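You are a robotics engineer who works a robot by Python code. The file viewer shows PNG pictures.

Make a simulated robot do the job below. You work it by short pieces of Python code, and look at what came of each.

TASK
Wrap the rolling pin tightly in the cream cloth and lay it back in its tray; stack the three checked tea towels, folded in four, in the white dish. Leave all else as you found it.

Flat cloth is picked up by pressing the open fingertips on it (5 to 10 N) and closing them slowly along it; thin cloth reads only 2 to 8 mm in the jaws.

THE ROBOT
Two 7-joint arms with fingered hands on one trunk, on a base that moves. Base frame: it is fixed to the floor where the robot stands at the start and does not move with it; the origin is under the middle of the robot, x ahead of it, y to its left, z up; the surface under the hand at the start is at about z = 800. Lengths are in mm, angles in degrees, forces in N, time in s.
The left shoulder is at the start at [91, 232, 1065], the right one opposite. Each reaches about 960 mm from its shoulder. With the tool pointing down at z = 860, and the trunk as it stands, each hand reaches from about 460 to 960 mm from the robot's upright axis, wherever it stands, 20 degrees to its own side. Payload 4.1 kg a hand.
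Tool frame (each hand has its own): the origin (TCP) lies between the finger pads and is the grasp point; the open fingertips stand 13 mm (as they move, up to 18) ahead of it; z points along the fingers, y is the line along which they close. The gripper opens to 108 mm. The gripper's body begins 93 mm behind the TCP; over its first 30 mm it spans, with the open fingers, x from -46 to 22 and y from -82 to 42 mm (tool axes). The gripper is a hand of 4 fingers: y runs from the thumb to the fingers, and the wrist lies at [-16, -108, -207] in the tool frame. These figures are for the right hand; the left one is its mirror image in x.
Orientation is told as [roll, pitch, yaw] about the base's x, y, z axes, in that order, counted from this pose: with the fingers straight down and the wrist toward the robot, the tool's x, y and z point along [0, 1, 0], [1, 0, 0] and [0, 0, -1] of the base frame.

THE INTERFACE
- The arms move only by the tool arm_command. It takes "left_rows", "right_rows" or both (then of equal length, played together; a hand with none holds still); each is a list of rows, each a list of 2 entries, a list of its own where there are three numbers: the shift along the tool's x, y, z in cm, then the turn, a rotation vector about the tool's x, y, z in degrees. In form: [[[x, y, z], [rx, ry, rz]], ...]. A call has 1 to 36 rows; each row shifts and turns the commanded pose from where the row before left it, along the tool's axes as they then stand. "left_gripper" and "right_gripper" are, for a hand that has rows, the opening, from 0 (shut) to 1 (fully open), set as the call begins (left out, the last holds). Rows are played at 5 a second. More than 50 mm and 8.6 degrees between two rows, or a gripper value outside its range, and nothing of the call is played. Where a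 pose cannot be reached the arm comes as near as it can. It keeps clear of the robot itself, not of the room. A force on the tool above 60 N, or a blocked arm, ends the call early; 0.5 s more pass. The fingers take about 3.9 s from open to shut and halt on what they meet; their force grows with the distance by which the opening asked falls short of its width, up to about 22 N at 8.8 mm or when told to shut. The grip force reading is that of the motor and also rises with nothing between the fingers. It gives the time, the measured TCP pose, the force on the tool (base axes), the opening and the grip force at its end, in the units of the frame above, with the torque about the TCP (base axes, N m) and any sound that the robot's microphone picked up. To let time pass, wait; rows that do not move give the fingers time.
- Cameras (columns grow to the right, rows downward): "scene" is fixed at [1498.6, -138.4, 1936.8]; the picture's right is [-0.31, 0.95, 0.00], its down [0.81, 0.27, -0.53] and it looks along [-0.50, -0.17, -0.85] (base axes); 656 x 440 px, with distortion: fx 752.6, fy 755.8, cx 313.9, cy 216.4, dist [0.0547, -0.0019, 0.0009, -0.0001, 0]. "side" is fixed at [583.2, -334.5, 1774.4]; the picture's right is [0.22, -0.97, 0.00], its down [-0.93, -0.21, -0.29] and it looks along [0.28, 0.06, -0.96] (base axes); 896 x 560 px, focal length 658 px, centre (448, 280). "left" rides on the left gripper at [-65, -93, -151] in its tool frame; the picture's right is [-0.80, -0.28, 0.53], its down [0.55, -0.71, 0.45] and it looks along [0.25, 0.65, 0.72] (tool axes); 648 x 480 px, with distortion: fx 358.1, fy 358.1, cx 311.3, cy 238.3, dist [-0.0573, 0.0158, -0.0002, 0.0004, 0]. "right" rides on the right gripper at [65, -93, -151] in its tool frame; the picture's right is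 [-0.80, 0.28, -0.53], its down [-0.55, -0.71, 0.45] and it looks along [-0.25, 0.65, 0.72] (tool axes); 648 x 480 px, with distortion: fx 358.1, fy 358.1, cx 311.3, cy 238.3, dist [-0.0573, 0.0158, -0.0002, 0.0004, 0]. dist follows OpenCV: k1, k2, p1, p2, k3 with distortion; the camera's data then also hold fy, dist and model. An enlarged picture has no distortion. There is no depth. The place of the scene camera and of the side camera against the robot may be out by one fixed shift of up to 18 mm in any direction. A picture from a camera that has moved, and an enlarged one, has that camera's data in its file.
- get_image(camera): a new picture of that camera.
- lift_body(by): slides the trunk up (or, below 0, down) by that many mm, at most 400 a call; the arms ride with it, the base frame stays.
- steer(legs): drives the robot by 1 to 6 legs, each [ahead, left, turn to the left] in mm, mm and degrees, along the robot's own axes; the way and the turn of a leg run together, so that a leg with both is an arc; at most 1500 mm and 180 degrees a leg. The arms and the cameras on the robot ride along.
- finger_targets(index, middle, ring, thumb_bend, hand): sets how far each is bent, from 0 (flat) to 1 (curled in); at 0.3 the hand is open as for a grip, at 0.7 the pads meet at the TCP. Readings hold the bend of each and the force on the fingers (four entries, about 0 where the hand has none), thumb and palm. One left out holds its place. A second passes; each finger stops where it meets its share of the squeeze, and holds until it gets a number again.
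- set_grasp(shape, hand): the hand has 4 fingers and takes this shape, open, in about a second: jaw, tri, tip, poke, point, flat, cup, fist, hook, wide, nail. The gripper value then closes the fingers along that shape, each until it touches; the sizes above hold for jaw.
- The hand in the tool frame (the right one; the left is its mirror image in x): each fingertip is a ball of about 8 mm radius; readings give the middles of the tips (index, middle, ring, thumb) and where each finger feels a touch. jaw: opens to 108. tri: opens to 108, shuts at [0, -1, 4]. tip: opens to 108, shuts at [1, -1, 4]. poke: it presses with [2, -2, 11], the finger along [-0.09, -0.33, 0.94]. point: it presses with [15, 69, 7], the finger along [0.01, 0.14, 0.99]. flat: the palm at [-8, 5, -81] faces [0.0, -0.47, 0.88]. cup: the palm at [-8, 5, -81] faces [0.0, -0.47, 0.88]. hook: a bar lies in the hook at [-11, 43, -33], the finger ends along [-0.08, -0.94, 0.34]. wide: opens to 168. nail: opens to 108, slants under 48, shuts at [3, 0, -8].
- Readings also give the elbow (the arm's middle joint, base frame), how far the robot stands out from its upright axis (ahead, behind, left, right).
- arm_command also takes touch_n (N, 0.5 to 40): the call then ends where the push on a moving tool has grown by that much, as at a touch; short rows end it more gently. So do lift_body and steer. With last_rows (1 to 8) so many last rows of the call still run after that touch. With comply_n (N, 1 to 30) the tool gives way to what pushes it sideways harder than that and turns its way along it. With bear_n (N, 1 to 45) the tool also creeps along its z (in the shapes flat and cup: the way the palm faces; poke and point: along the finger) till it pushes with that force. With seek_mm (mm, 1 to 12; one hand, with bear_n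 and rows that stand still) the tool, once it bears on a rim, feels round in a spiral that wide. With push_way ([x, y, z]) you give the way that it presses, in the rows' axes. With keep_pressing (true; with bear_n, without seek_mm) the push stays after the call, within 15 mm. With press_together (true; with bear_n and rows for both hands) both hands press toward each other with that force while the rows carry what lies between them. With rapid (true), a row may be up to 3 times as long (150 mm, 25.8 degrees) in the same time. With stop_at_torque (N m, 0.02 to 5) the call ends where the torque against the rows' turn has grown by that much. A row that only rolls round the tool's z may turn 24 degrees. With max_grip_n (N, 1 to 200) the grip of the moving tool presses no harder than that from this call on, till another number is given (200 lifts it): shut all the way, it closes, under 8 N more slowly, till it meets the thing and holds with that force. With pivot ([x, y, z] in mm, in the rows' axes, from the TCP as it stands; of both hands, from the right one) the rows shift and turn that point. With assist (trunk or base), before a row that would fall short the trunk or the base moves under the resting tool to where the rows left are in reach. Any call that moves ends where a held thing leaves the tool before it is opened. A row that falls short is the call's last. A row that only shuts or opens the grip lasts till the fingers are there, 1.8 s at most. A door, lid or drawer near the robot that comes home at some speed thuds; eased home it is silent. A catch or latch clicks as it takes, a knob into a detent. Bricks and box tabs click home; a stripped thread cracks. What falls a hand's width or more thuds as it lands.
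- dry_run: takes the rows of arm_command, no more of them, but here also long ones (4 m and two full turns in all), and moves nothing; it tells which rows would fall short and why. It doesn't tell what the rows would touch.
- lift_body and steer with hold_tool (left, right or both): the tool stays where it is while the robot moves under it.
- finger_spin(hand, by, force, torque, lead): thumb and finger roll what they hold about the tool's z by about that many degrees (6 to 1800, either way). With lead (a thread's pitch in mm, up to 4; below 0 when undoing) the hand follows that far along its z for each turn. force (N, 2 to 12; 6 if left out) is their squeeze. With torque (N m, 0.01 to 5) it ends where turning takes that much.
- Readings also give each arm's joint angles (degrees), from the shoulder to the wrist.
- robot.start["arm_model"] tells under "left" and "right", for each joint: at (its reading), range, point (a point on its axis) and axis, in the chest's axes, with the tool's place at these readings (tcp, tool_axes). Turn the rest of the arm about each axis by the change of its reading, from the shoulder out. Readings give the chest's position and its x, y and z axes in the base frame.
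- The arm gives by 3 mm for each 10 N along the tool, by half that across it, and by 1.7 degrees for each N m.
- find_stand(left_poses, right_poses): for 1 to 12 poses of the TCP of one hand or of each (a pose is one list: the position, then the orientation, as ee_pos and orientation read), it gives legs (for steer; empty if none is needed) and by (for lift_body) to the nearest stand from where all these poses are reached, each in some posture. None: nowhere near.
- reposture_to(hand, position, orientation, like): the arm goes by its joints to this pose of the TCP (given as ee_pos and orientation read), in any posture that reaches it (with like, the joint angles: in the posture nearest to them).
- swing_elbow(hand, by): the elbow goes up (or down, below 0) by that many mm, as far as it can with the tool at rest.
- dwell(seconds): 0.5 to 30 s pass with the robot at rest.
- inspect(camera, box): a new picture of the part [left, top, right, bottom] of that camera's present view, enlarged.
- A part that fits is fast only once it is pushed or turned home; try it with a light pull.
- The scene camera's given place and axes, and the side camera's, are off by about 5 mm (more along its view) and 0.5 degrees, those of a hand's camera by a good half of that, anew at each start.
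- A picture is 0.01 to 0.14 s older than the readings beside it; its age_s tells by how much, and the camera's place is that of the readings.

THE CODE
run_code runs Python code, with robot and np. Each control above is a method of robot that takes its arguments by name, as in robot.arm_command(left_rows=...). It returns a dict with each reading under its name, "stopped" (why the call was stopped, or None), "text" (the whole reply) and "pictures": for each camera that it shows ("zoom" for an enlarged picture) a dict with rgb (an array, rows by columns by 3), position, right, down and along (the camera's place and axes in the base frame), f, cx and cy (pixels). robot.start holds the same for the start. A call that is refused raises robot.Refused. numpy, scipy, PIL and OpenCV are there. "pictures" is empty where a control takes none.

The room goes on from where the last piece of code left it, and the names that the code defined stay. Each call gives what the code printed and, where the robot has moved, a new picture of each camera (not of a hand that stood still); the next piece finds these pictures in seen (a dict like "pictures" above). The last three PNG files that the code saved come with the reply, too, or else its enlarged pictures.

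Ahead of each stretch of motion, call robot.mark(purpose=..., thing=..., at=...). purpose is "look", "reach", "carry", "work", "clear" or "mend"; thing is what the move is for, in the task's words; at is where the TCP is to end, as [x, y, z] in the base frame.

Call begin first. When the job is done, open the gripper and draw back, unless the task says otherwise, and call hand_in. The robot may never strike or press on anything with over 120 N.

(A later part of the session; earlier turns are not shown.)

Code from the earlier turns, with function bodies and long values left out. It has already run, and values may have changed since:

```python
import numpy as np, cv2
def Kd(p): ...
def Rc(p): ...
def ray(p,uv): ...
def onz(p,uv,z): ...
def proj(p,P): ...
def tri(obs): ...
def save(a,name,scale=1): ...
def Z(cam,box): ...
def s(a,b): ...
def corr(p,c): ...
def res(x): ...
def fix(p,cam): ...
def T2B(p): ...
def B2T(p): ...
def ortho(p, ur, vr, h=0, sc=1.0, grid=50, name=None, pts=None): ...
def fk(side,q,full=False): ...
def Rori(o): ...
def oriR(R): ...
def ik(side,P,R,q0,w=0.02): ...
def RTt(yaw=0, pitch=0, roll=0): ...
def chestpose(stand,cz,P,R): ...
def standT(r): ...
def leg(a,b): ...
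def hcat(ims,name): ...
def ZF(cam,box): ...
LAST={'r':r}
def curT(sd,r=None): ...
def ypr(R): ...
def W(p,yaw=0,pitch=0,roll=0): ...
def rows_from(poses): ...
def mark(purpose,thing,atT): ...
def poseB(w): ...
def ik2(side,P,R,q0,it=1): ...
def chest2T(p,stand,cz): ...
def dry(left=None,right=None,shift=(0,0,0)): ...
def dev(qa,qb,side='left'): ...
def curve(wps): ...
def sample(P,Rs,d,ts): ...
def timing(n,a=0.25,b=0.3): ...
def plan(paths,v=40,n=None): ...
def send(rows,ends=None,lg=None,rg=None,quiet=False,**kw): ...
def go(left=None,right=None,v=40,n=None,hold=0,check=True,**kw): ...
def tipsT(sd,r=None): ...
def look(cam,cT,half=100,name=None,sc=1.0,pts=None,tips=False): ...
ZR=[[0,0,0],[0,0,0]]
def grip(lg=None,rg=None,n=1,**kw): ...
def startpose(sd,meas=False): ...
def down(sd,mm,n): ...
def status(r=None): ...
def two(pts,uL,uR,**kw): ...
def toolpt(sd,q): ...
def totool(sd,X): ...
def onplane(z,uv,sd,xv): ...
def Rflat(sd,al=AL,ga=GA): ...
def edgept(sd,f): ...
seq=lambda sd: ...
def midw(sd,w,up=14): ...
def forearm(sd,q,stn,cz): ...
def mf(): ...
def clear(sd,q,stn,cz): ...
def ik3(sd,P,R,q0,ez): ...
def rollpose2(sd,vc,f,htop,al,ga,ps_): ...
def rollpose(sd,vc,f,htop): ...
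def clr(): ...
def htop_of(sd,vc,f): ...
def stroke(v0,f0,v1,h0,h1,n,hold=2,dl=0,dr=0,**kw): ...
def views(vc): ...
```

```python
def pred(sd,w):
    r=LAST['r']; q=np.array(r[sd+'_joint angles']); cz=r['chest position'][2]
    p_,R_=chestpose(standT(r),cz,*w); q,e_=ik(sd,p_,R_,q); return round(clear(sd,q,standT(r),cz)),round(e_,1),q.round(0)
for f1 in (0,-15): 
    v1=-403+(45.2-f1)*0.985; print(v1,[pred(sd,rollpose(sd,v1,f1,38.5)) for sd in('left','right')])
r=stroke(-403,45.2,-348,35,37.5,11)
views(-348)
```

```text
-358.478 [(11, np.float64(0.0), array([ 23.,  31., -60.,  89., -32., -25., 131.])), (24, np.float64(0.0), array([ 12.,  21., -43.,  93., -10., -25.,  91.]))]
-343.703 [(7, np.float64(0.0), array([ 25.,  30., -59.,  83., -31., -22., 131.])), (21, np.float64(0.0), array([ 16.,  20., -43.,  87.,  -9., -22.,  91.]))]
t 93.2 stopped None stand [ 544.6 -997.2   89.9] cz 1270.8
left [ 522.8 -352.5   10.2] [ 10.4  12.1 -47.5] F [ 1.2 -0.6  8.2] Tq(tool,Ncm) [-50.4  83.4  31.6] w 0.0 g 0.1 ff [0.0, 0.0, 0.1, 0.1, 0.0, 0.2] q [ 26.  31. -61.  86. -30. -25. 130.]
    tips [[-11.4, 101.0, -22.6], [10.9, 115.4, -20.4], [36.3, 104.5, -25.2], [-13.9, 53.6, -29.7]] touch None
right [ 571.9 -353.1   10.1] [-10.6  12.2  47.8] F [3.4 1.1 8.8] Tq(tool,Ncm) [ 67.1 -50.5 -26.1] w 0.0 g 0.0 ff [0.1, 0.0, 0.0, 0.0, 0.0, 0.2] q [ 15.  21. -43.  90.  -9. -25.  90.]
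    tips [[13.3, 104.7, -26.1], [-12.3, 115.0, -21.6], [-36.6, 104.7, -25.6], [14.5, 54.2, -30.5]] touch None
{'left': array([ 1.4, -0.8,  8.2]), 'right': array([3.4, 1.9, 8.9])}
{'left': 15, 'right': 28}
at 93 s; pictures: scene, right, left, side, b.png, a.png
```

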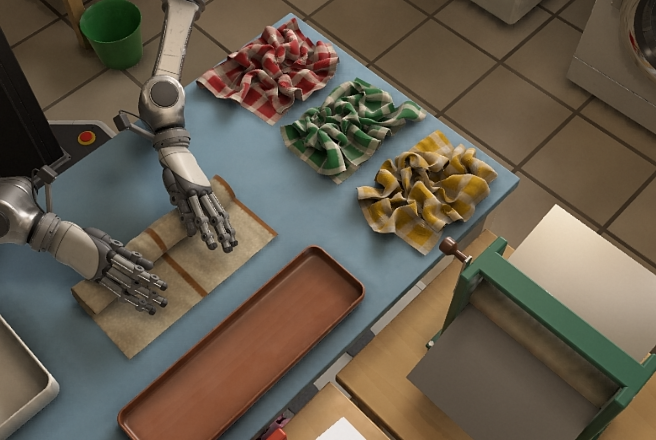

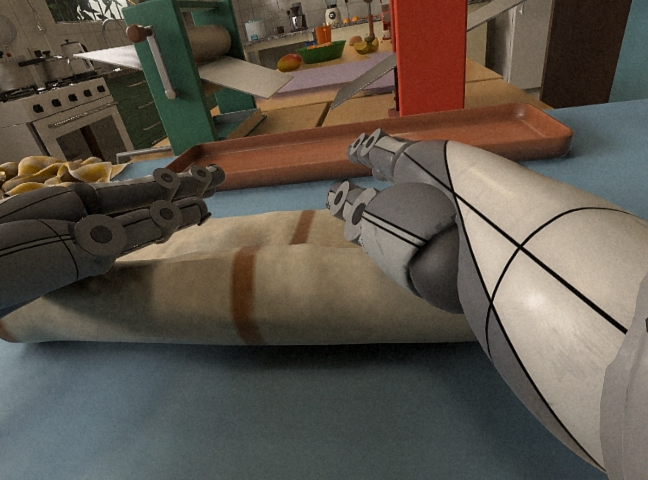

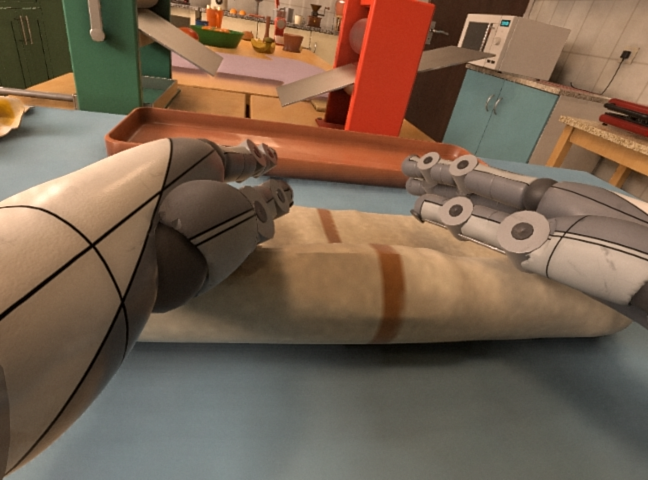

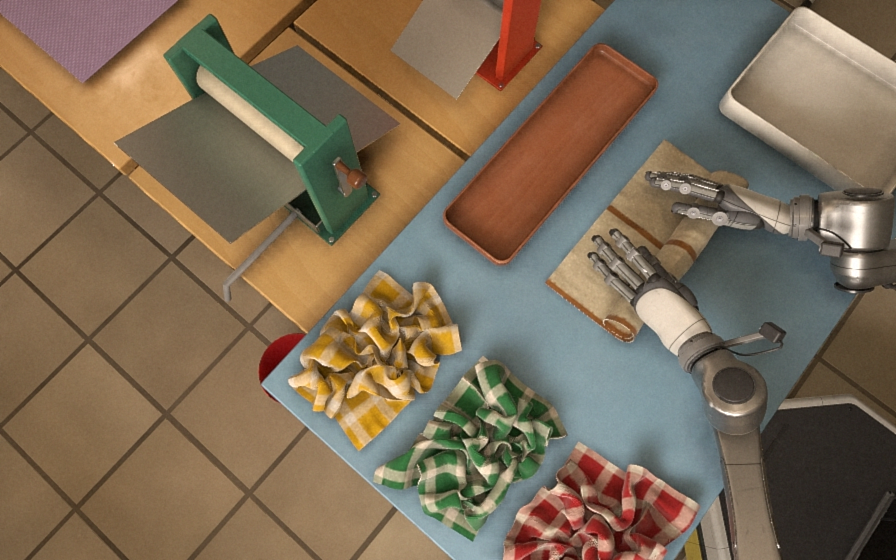

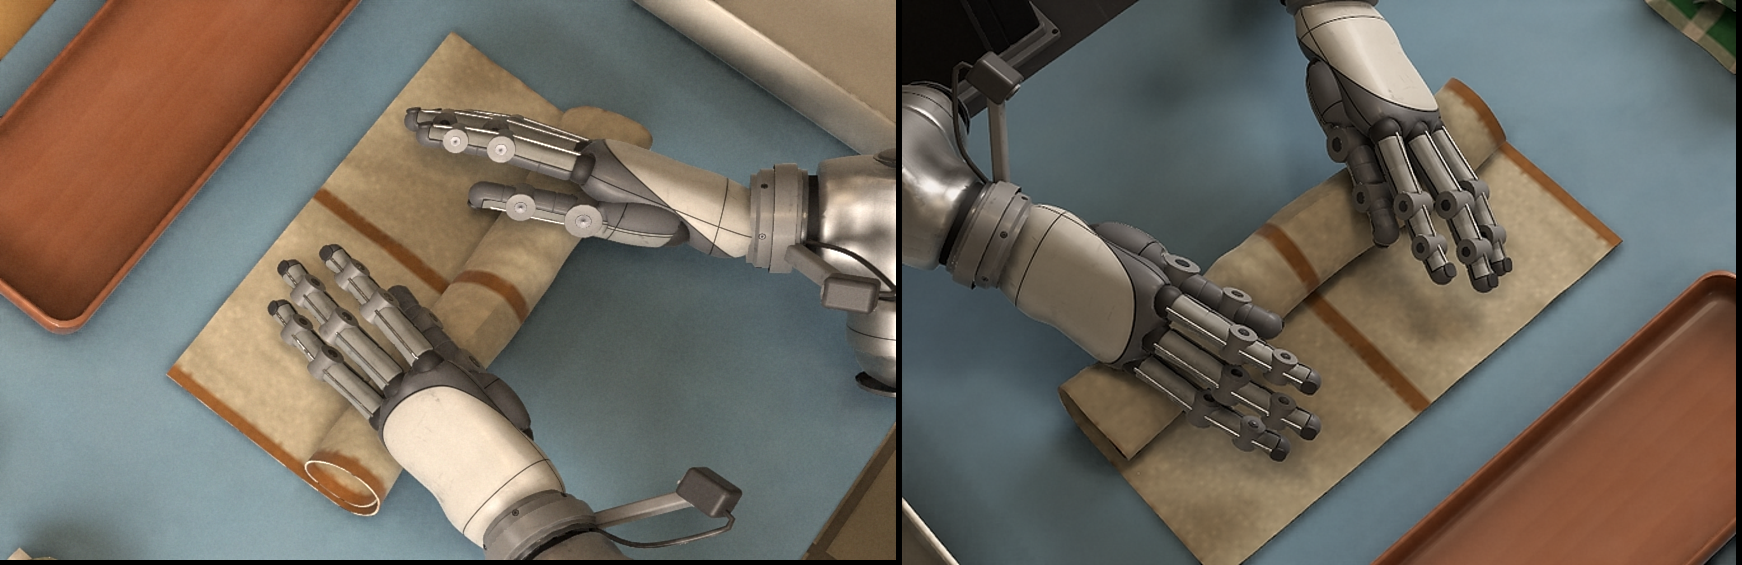

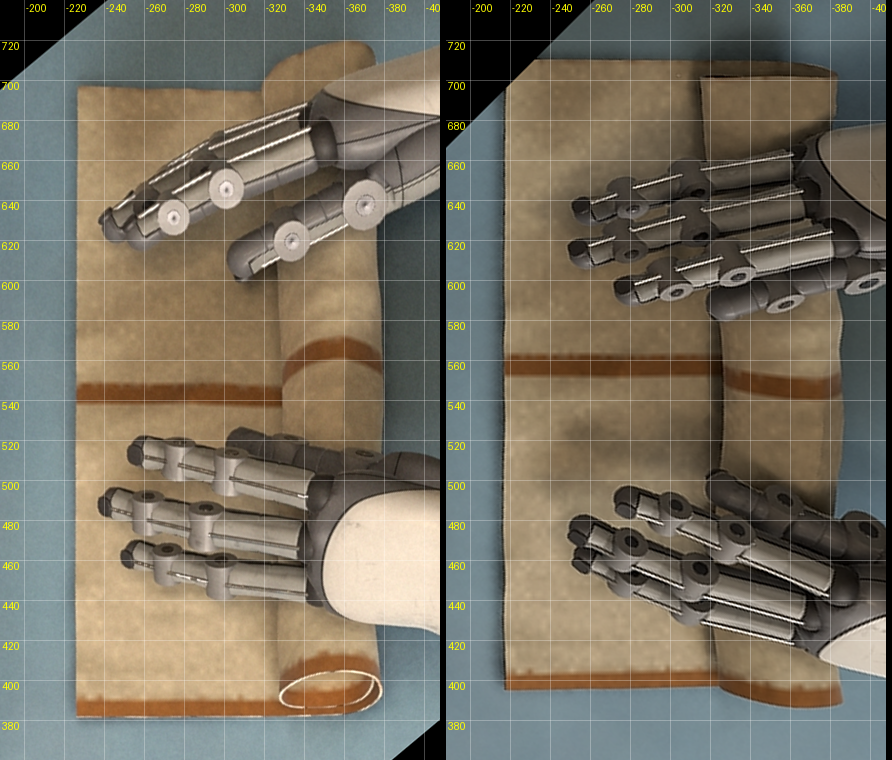

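```python
def reset(v_old,f_old,v_new,f_new,h=56):
    L={sd:[rollpose(sd,v_old,f_old,h-4),rollpose(sd,(v_old+v_new)/2,(f_old+f_new)/2,h+4),rollpose(sd,v_new,f_new,h)] for sd in('left','right')}
    return go(left=L['left'],right=L['right'],v=22,hold=2)
r=reset(-348,-10,-351,76); print(mf(),clr())
views(-351)
```

```text
t 95.1 stopped None stand [ 544.7 -997.2   89.9] cz 1270.1
left [ 524.  -434.5   48.1] [ 11.2  11.5 -50.2] F [-0.8 -0.5 -2.5] Tq(tool,Ncm) [-35.6 -15.6  47.3] w 0.0 g 0.1 ff [0.1, 0.1, 0.1, 0.0, 0.0, 0.1] q [ 19.  37. -63. 104. -32. -34. 130.]
    tips [[-11.4, 101.0, -22.6], [10.9, 115.4, -20.4], [36.3, 104.5, -25.2], [-13.9, 53.6, -29.7]] touch None
right [ 573.2 -434.    47.9] [-11.1  11.3  49.9] F [3.1 3.1 1.4] Tq(tool,Ncm) [73.4 41.2  5. ] w 0.0 g 0.1 ff [0.0, 0.0, 0.0, 0.0, 0.0, 0.0] q [  6.  25. -45. 108. -13. -32.  92.]
    tips [[13.3, 104.7, -26.1], [-12.3, 115.0, -21.6], [-36.6, 104.7, -25.6], [14.5, 54.2, -30.5]] touch None
{'left': array([-0.6, -0.5, -2.3]), 'right': array([3.2, 3.1, 1.7])} {'left': 47, 'right': 62}
at 95 s; pictures: scene, right, left, side, b.png, a.png
```

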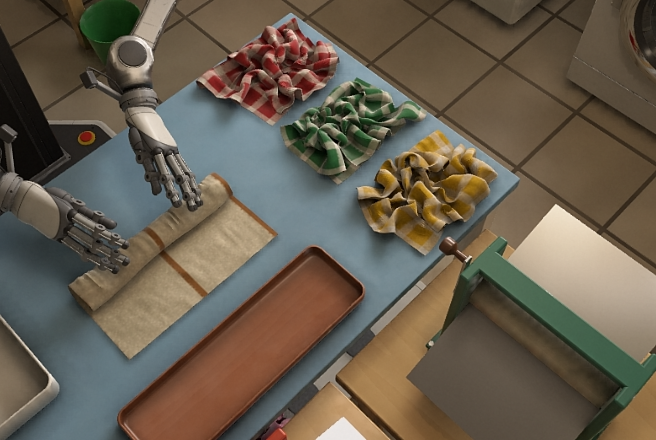

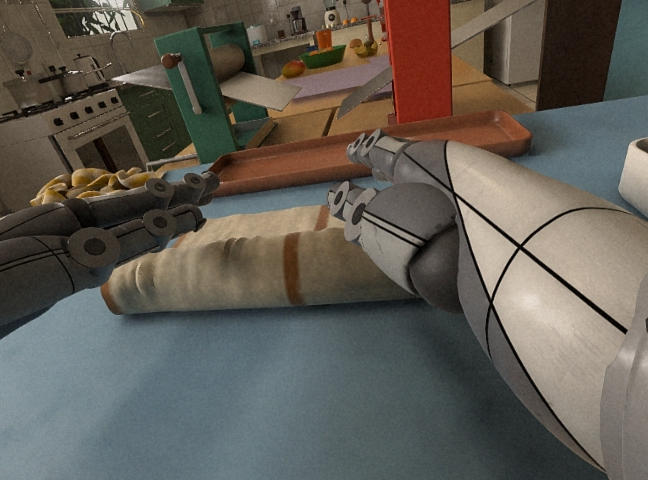

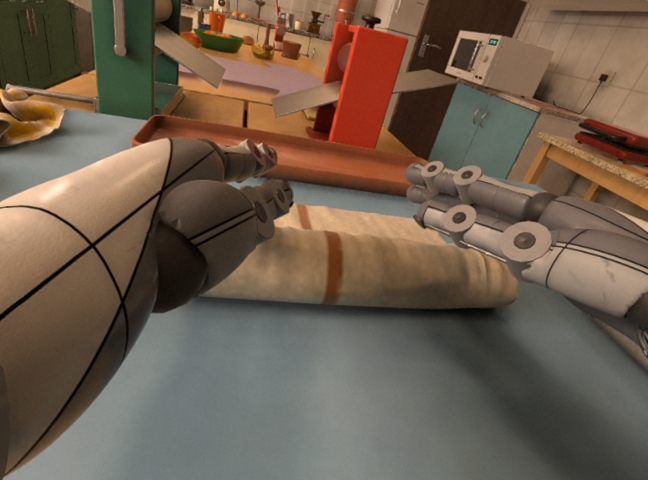

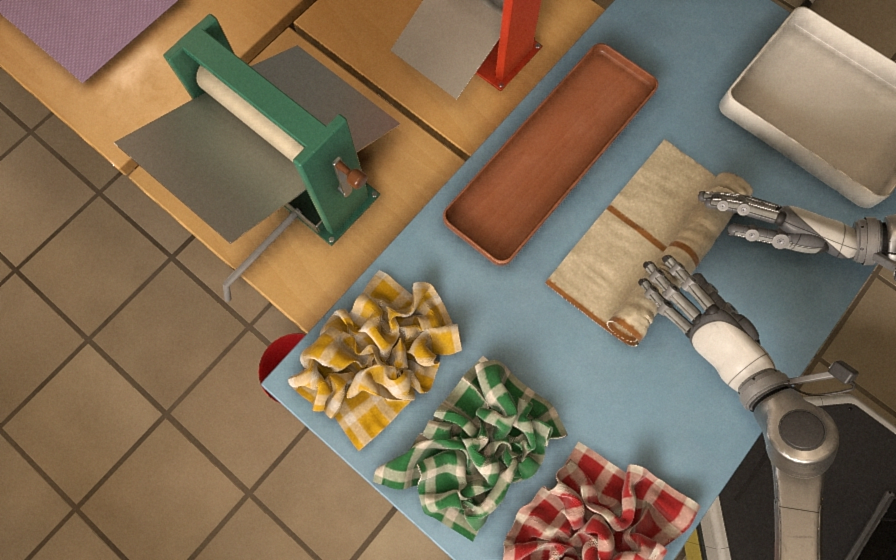

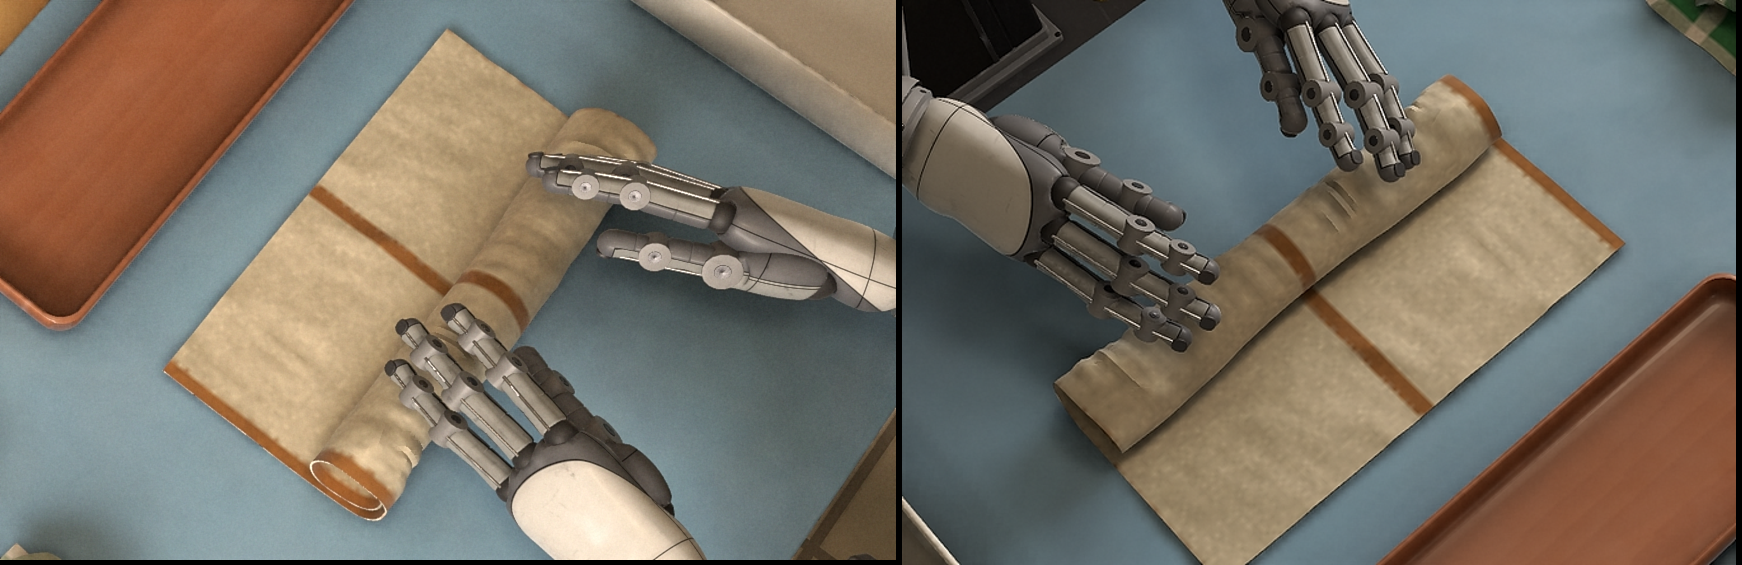

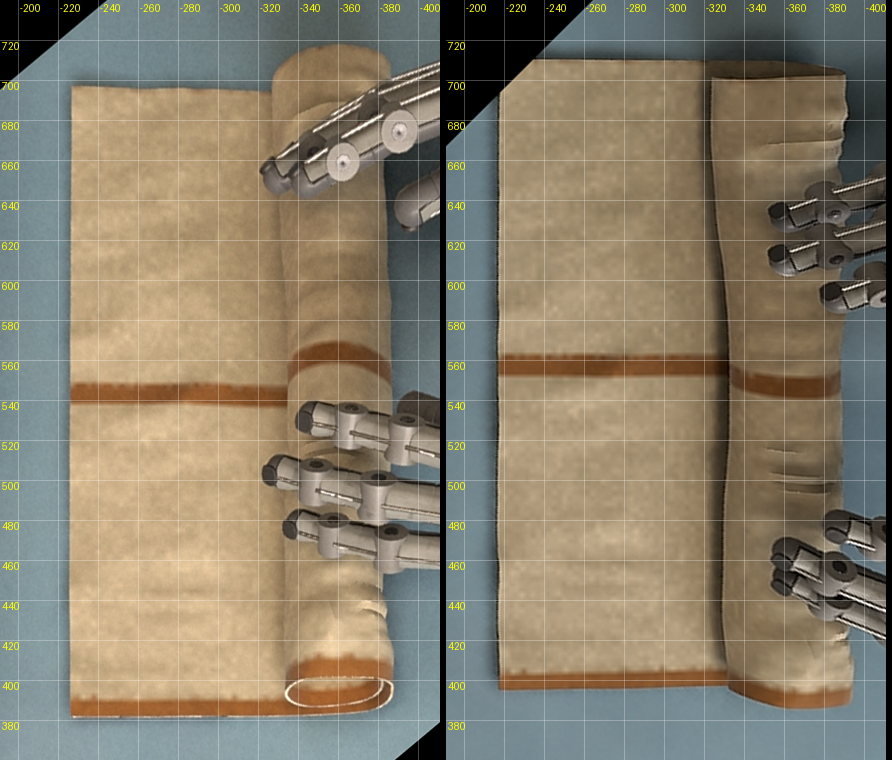

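```python
r=go(left=[rollpose('left',-358,78,38)],right=[rollpose('right',-358,78,38)],n=4,quiet=True)
r=stroke(-358,78,-283,38,39,14)
views(-283)
```

```text
t 100.0 stopped None stand [ 544.6 -997.2   89.9] cz 1270.3
left [ 524.4 -298.    13. ] [ 10.7  12.  -48.3] F [ 0.2 -0.4  4.1] Tq(tool,Ncm) [-26.2  44.4  28.3] w 0.0 g 0.1 ff [0.1, 0.0, 0.0, 0.0, 0.1, 0.1] q [ 30.  28. -59.  76. -28. -19. 130.]
    tips [[-11.4, 101.0, -22.6], [10.9, 115.4, -20.4], [35.2, 105.5, -25.7], [-13.9, 53.6, -29.7]] touch None
right [ 571.7 -298.1   13.1] [-10.6  11.9  48.5] F [2.7 2.8 3.7] Tq(tool,Ncm) [ 76.5 -19.5 -21.5] w 0.0 g 0.1 ff [0.1, 0.0, 0.0, 0.0, 0.0, 0.0] q [ 22.  20. -44.  81.  -4. -21.  90.]
    tips [[13.3, 104.7, -26.1], [-12.3, 115.0, -21.6], [-35.7, 104.2, -26.9], [14.5, 54.2, -30.5]] touch None
{'left': array([ 0.3, -0.5,  4.2]), 'right': array([2.9, 3.1, 4.3])}
{'left': 17, 'right': 31}
at 100 s; pictures: scene, right, left, side, b.png, a.png
```

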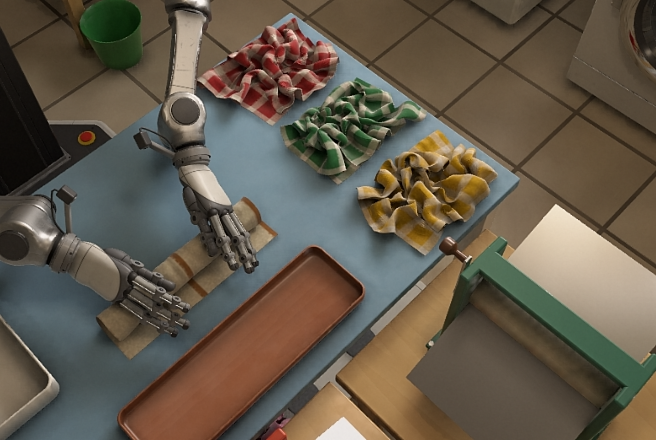

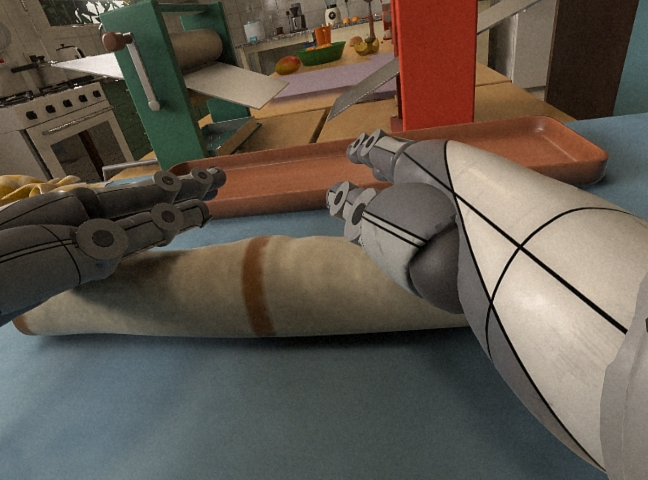

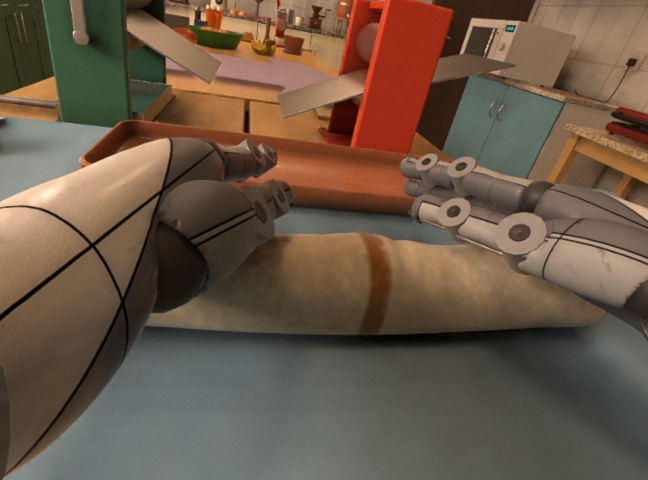

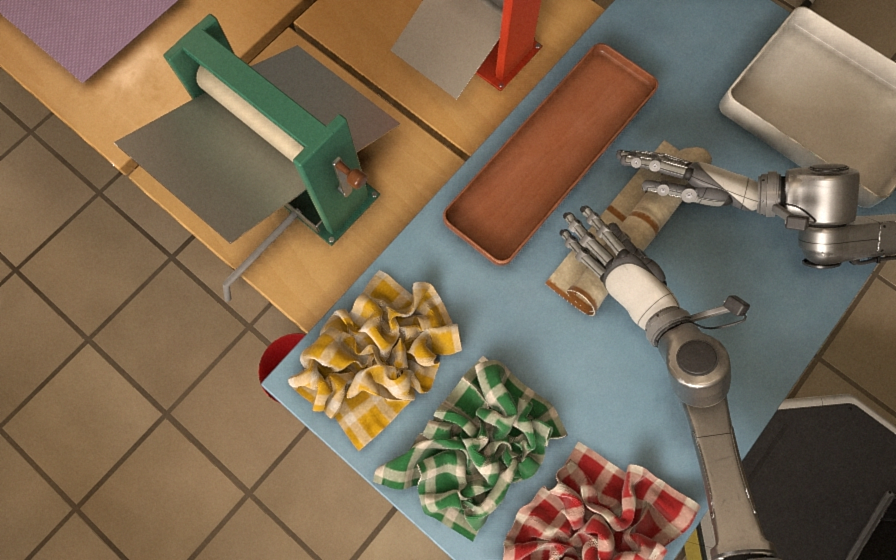

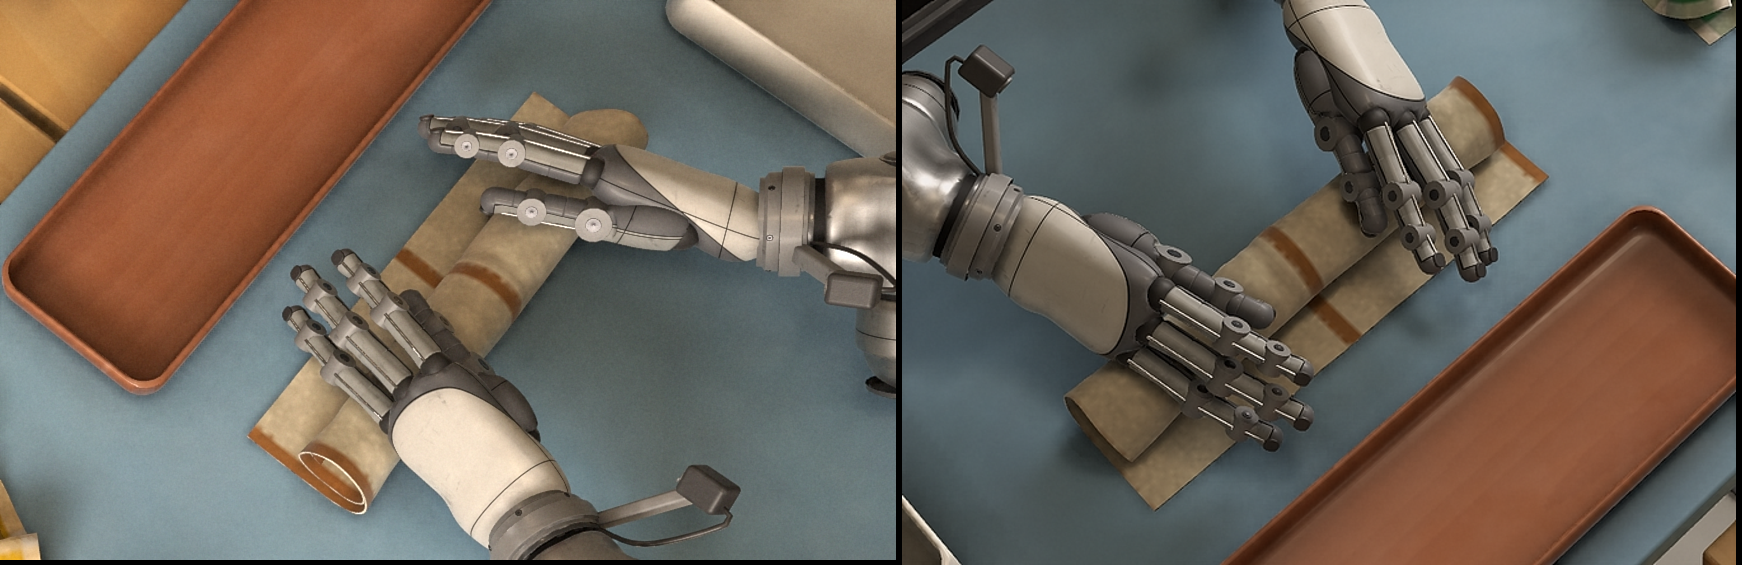

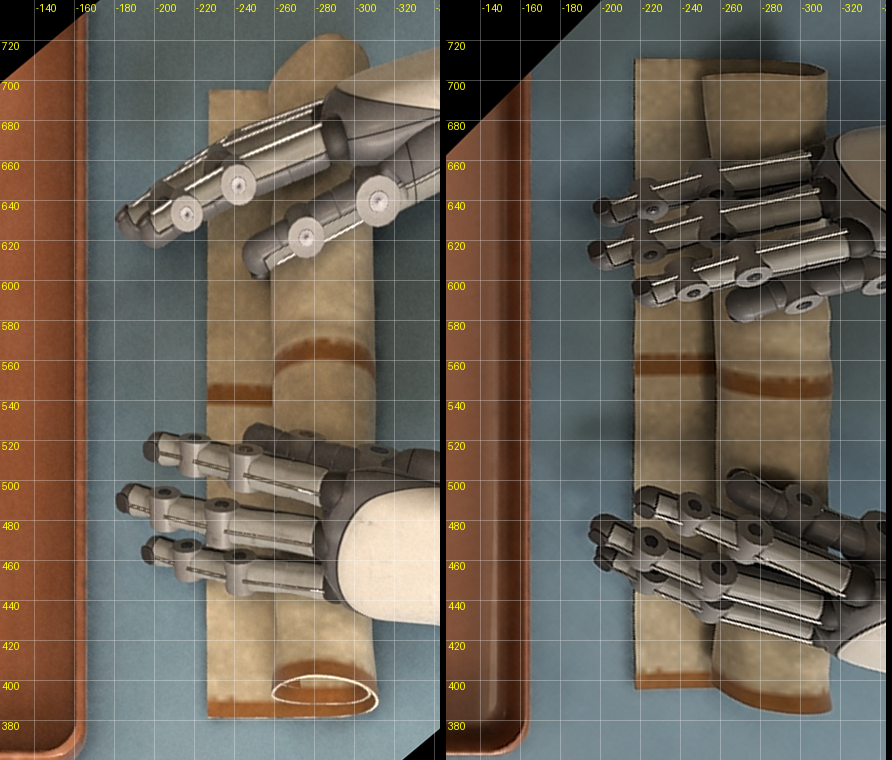

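```python
r=reset(-283,2,-288,78,h=54); print(mf(),clr())
views(-288)
dry(left=[rollpose('left',-288,78,39),rollpose('left',-214,3,40)],right=[rollpose('right',-288,78,39),rollpose('right',-214,3,40)])
print([pred(sd,rollpose(sd,-216,5,40)) for sd in('left','right')])
```

```text
t 102.1 stopped None stand [ 544.6 -997.2   89.9] cz 1271.1
left [ 523.5 -374.2   47.9] [ 10.9  11.4 -49.3] F [-0.4 -0.7 -0.4] Tq(tool,Ncm) [-20.3  22.8  11.8] w 0.0 g 0.2 ff [0.0, 0.1, 0.1, 0.0, 0.1, 0.0] q [ 27.  36. -64.  96. -27. -31. 131.]
    tips [[-11.4, 101.0, -22.6], [10.9, 115.4, -20.4], [35.2, 105.5, -25.7], [-13.9, 53.6, -29.7]] touch None
right [ 572.  -374.5   48.3] [-10.9  11.6  49.2] F [3.5 3.2 1.3] Tq(tool,Ncm) [80.1 34.  -1.2] w 0.0 g 0.1 ff [0.0, 0.0, 0.0, 0.0, 0.1, 0.0] q [ 14.  24. -44. 100.  -8. -30.  91.]
    tips [[13.3, 104.7, -26.1], [-12.3, 115.0, -21.6], [-35.8, 104.6, -25.1], [14.5, 54.2, -30.5]] touch None
{'left': array([-0.1, -0.6, -0.3]), 'right': array([3.2, 3.2, 1.4])} {'left': 50, 'right': 64}
every row is in reach
[(14, np.float64(0.0), array([ 36.,  22., -56.,  61., -25., -10., 127.])), (29, np.float64(0.0), array([ 31.,  18., -45.,  67.,   2., -14.,  89.]))]
at 102 s; pictures: scene, right, left, side, b.png, a.png
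```

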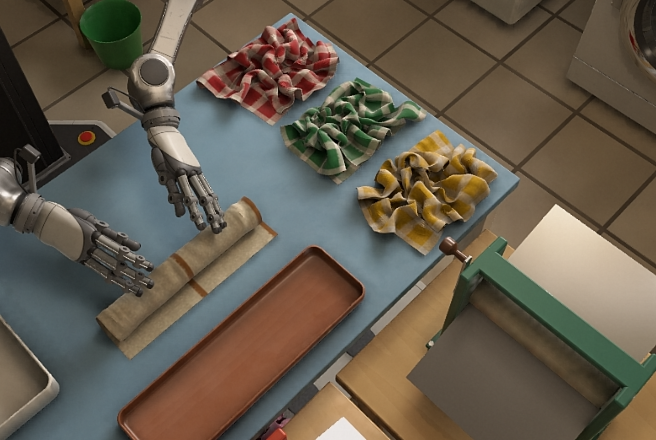

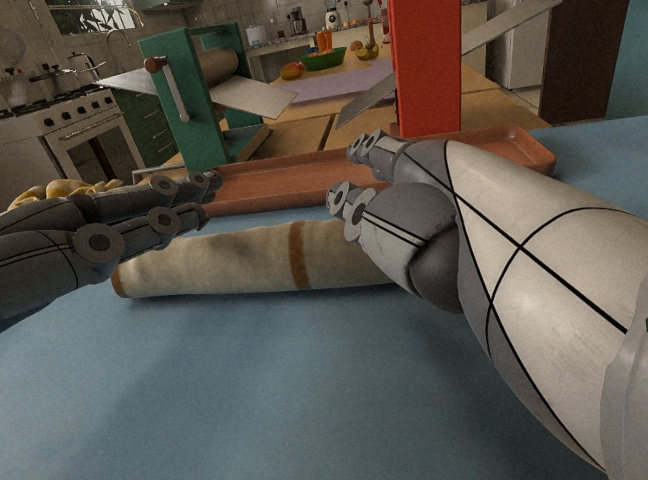

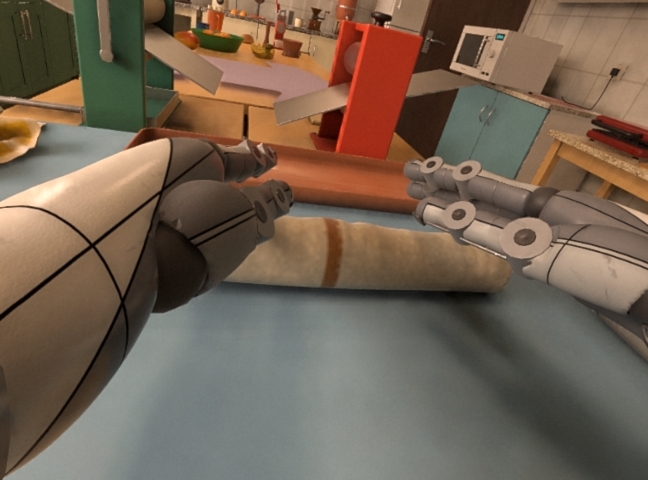

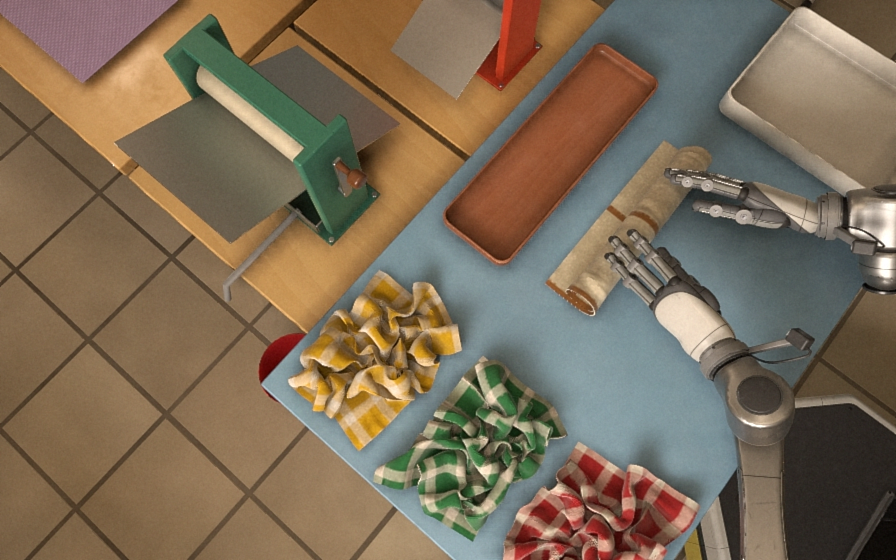

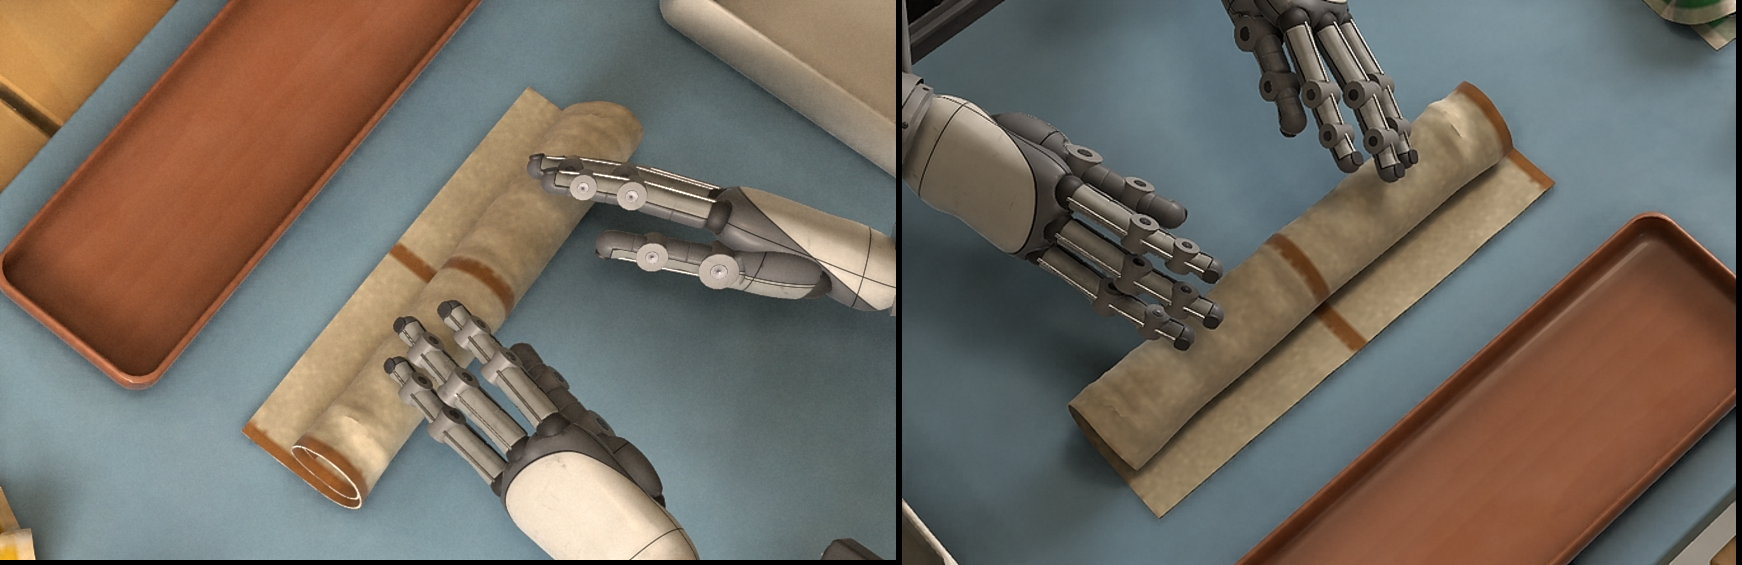

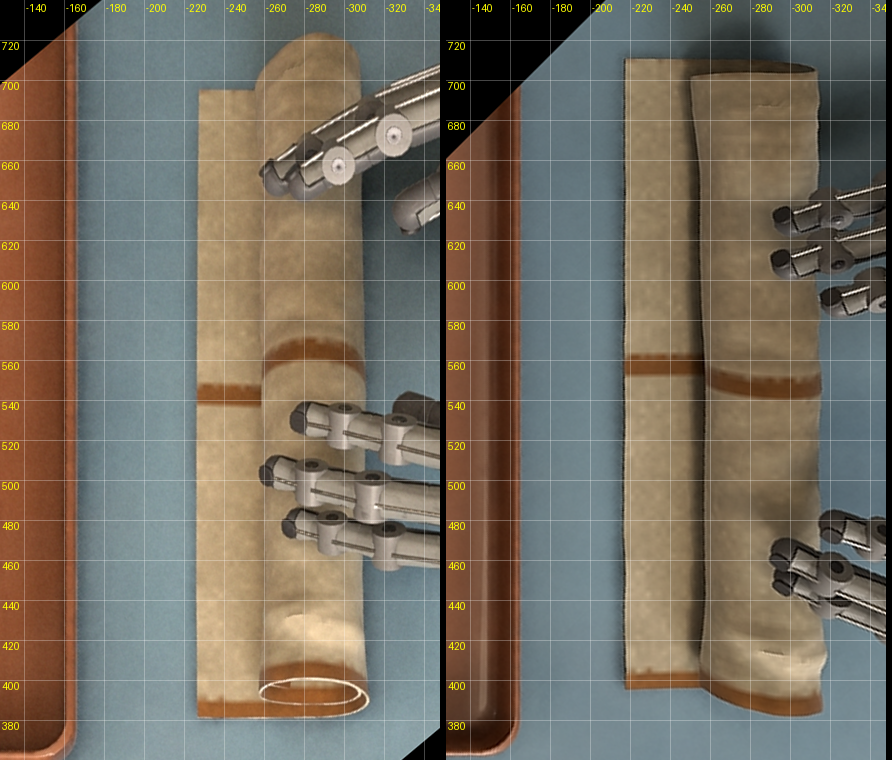

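```python
r=go(left=[rollpose('left',-284,77,38.5)],right=[rollpose('right',-284,77,38.5)],n=4,quiet=True)
r=stroke(-284,77,-213,38.5,40,14)
views(-213)
```

```text
t 107.0 stopped None stand [ 544.6 -997.2   89.9] cz 1270.4
left [ 523.6 -230.6   16. ] [ 10.9  12.2 -48.7] F [-2.2 -1.1  3.6] Tq(tool,Ncm) [-32.3  18.2  47.4] w 0.0 g 0.1 ff [0.0, 0.1, 0.0, 0.0, 0.1, 0.1] q [ 37.  23. -56.  61. -28. -10. 131.]
    tips [[-11.4, 101.0, -22.6], [10.9, 115.4, -20.4], [34.5, 106.3, -26.7], [-13.9, 53.6, -29.7]] touch None
right [ 572.8 -230.5   15.6] [-11.   12.1  48.5] F [4.5 4.  6.6] Tq(tool,Ncm) [ 92.3 -30.8 -23. ] w 0.0 g 0.0 ff [0.0, 0.0, 0.1, 0.0, 0.0, 0.0] q [ 32.  18. -45.  67.   1. -15.  90.]
    tips [[13.3, 104.7, -26.1], [-12.3, 115.0, -21.6], [-36.3, 105.7, -25.3], [14.5, 54.2, -30.5]] touch None
{'left': array([-1.7, -1.3,  2.8]), 'right': array([3.6, 3.2, 5.4])}
{'left': 19, 'right': 34}
at 107 s; pictures: scene, right, left, side, b.png, a.png
```

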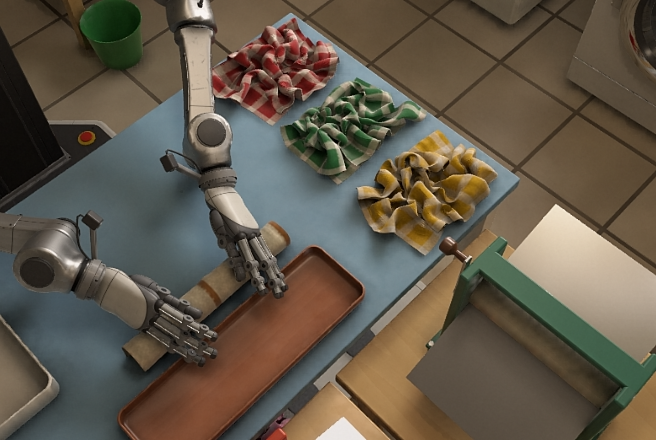

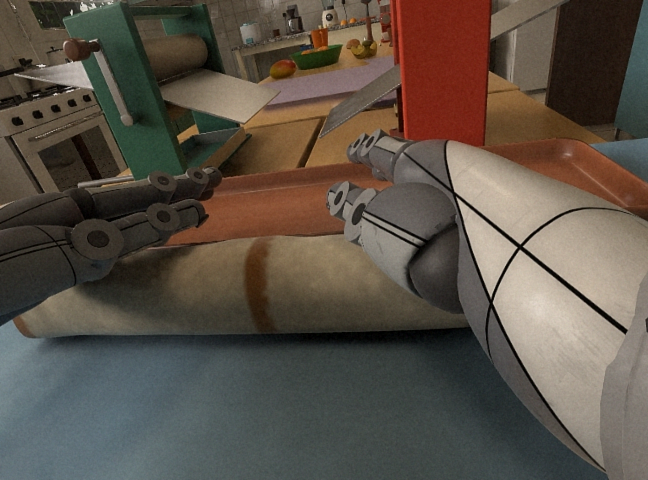

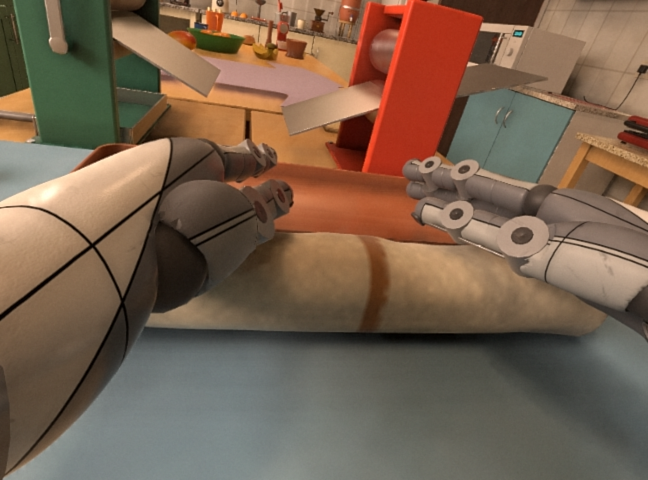

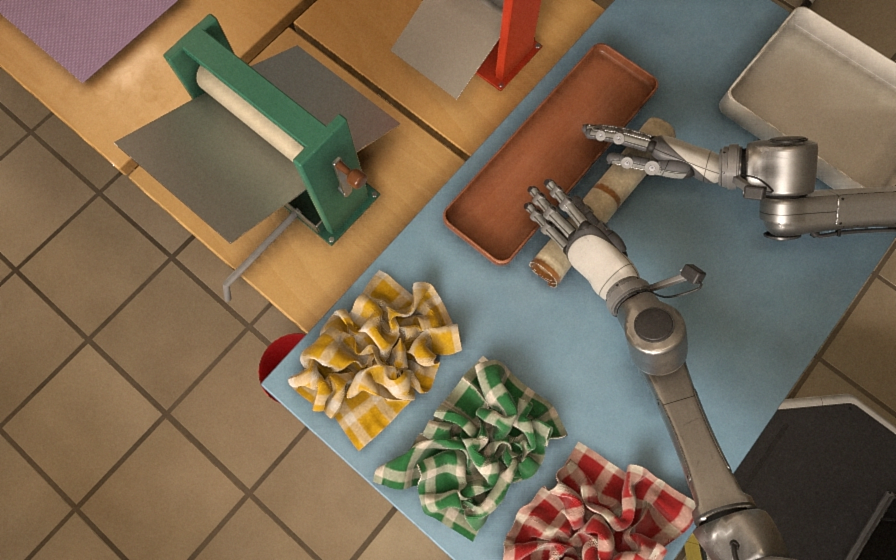

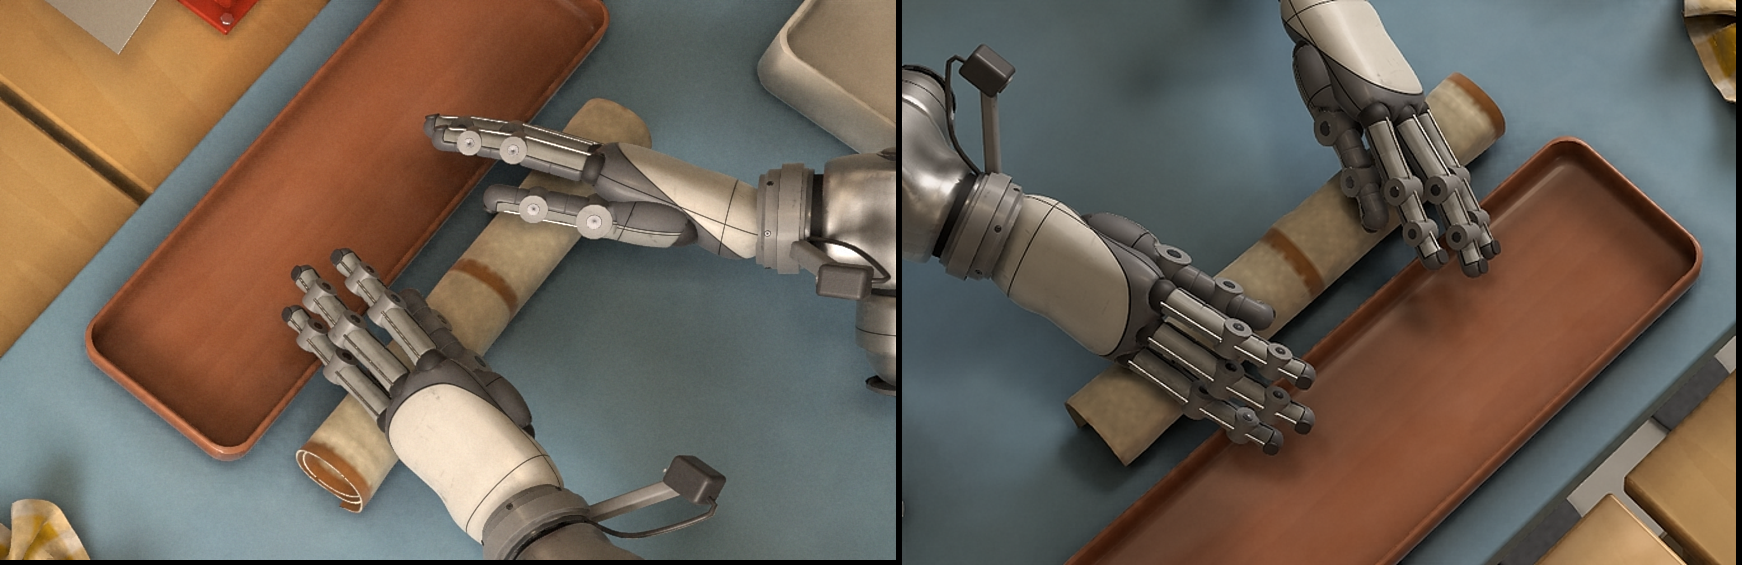

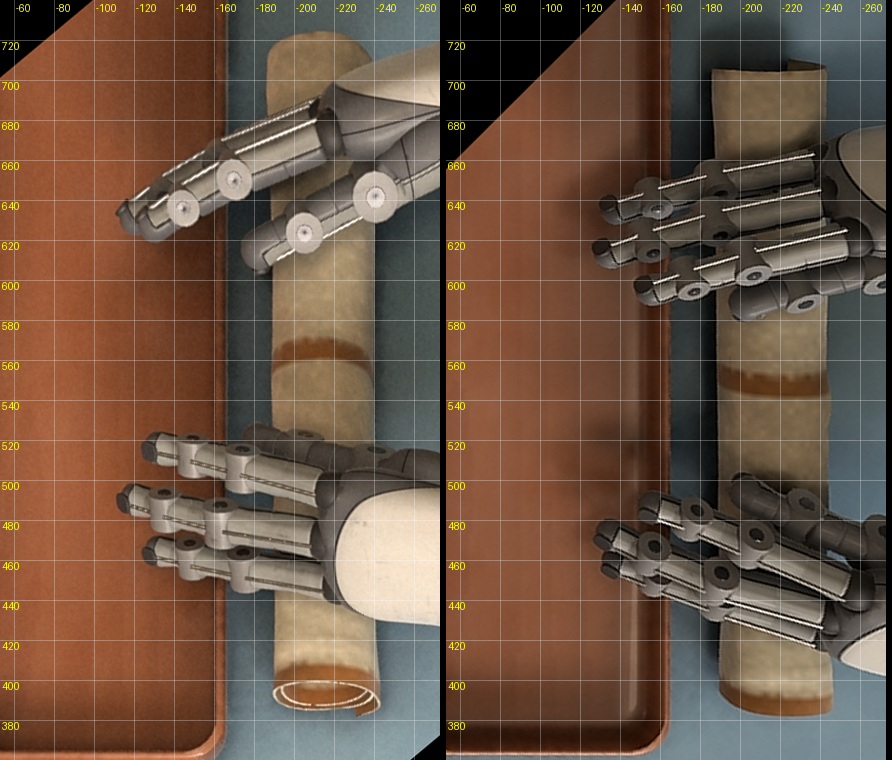

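```python
mark('reach','rolling pin',(645,-215,26))
def upw(sd,dz,dv=0):
    p,R=curT(sd); return (p+[0,dv,dz],R)
wl,wr=W((452,-235,150),0,10),W((644,-235,150),0,10)
r=go(left=[upw('left',22,-3),midw('left',wl,5),wl],right=[upw('right',22,-3),midw('right',wr,5),wr],v=32,quiet=True)
r=robot.set_grasp(shape='jaw',hand='left'); r=robot.set_grasp(shape='jaw',hand='right')
r=robot.lift_body(by=-65); LAST['r']=r; status()
views(-213)
dry(left=[W((452,-215,26),0,8),W((474,-130,70),0,8),W((474,-95,28),0,8)],right=[W((644,-215,26),0,8),W((666,-130,70),0,8),W((666,-95,28),0,8)])
```

```text
t 112.7 stopped None stand [ 544.7 -997.2   89.9] cz 1204.5
left [ 451.5 -235.    83.7] [ 0.   9.6 -0.3] F [0.9 0.9 0.5] Tq(tool,Ncm) [ 27.7  35.4 -11.4] w 105.2 g 0.0 ff [0.1, 0.1, 0.0, 0.0, 0.0, 0.1] q [  83.   42. -105.   95.   30.  -54.  106.]
    tips [[-9.3, 61.9, 4.4], [10.0, 61.1, 4.0], [27.2, 62.2, 0.0], [7.4, -61.8, 1.7]] touch None
right [ 644.8 -235.1   83.8] [-0.2  9.9  0.5] F [-0.   0.2  0.3] Tq(tool,Ncm) [22.4 -0.1  0.2] w 102.8 g 0.0 ff [0.0, 0.1, 0.0, 0.0, 0.1, 0.1] q [ 57.  36. -66.  94.  21. -69.  75.]
    tips [[9.0, 63.0, 3.5], [-9.9, 62.3, 4.4], [-26.8, 62.6, -0.4], [-6.5, -60.8, 2.7]] touch None
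every row is in reach
at 113 s; pictures: scene, right, left, side, b.png, a.png
```

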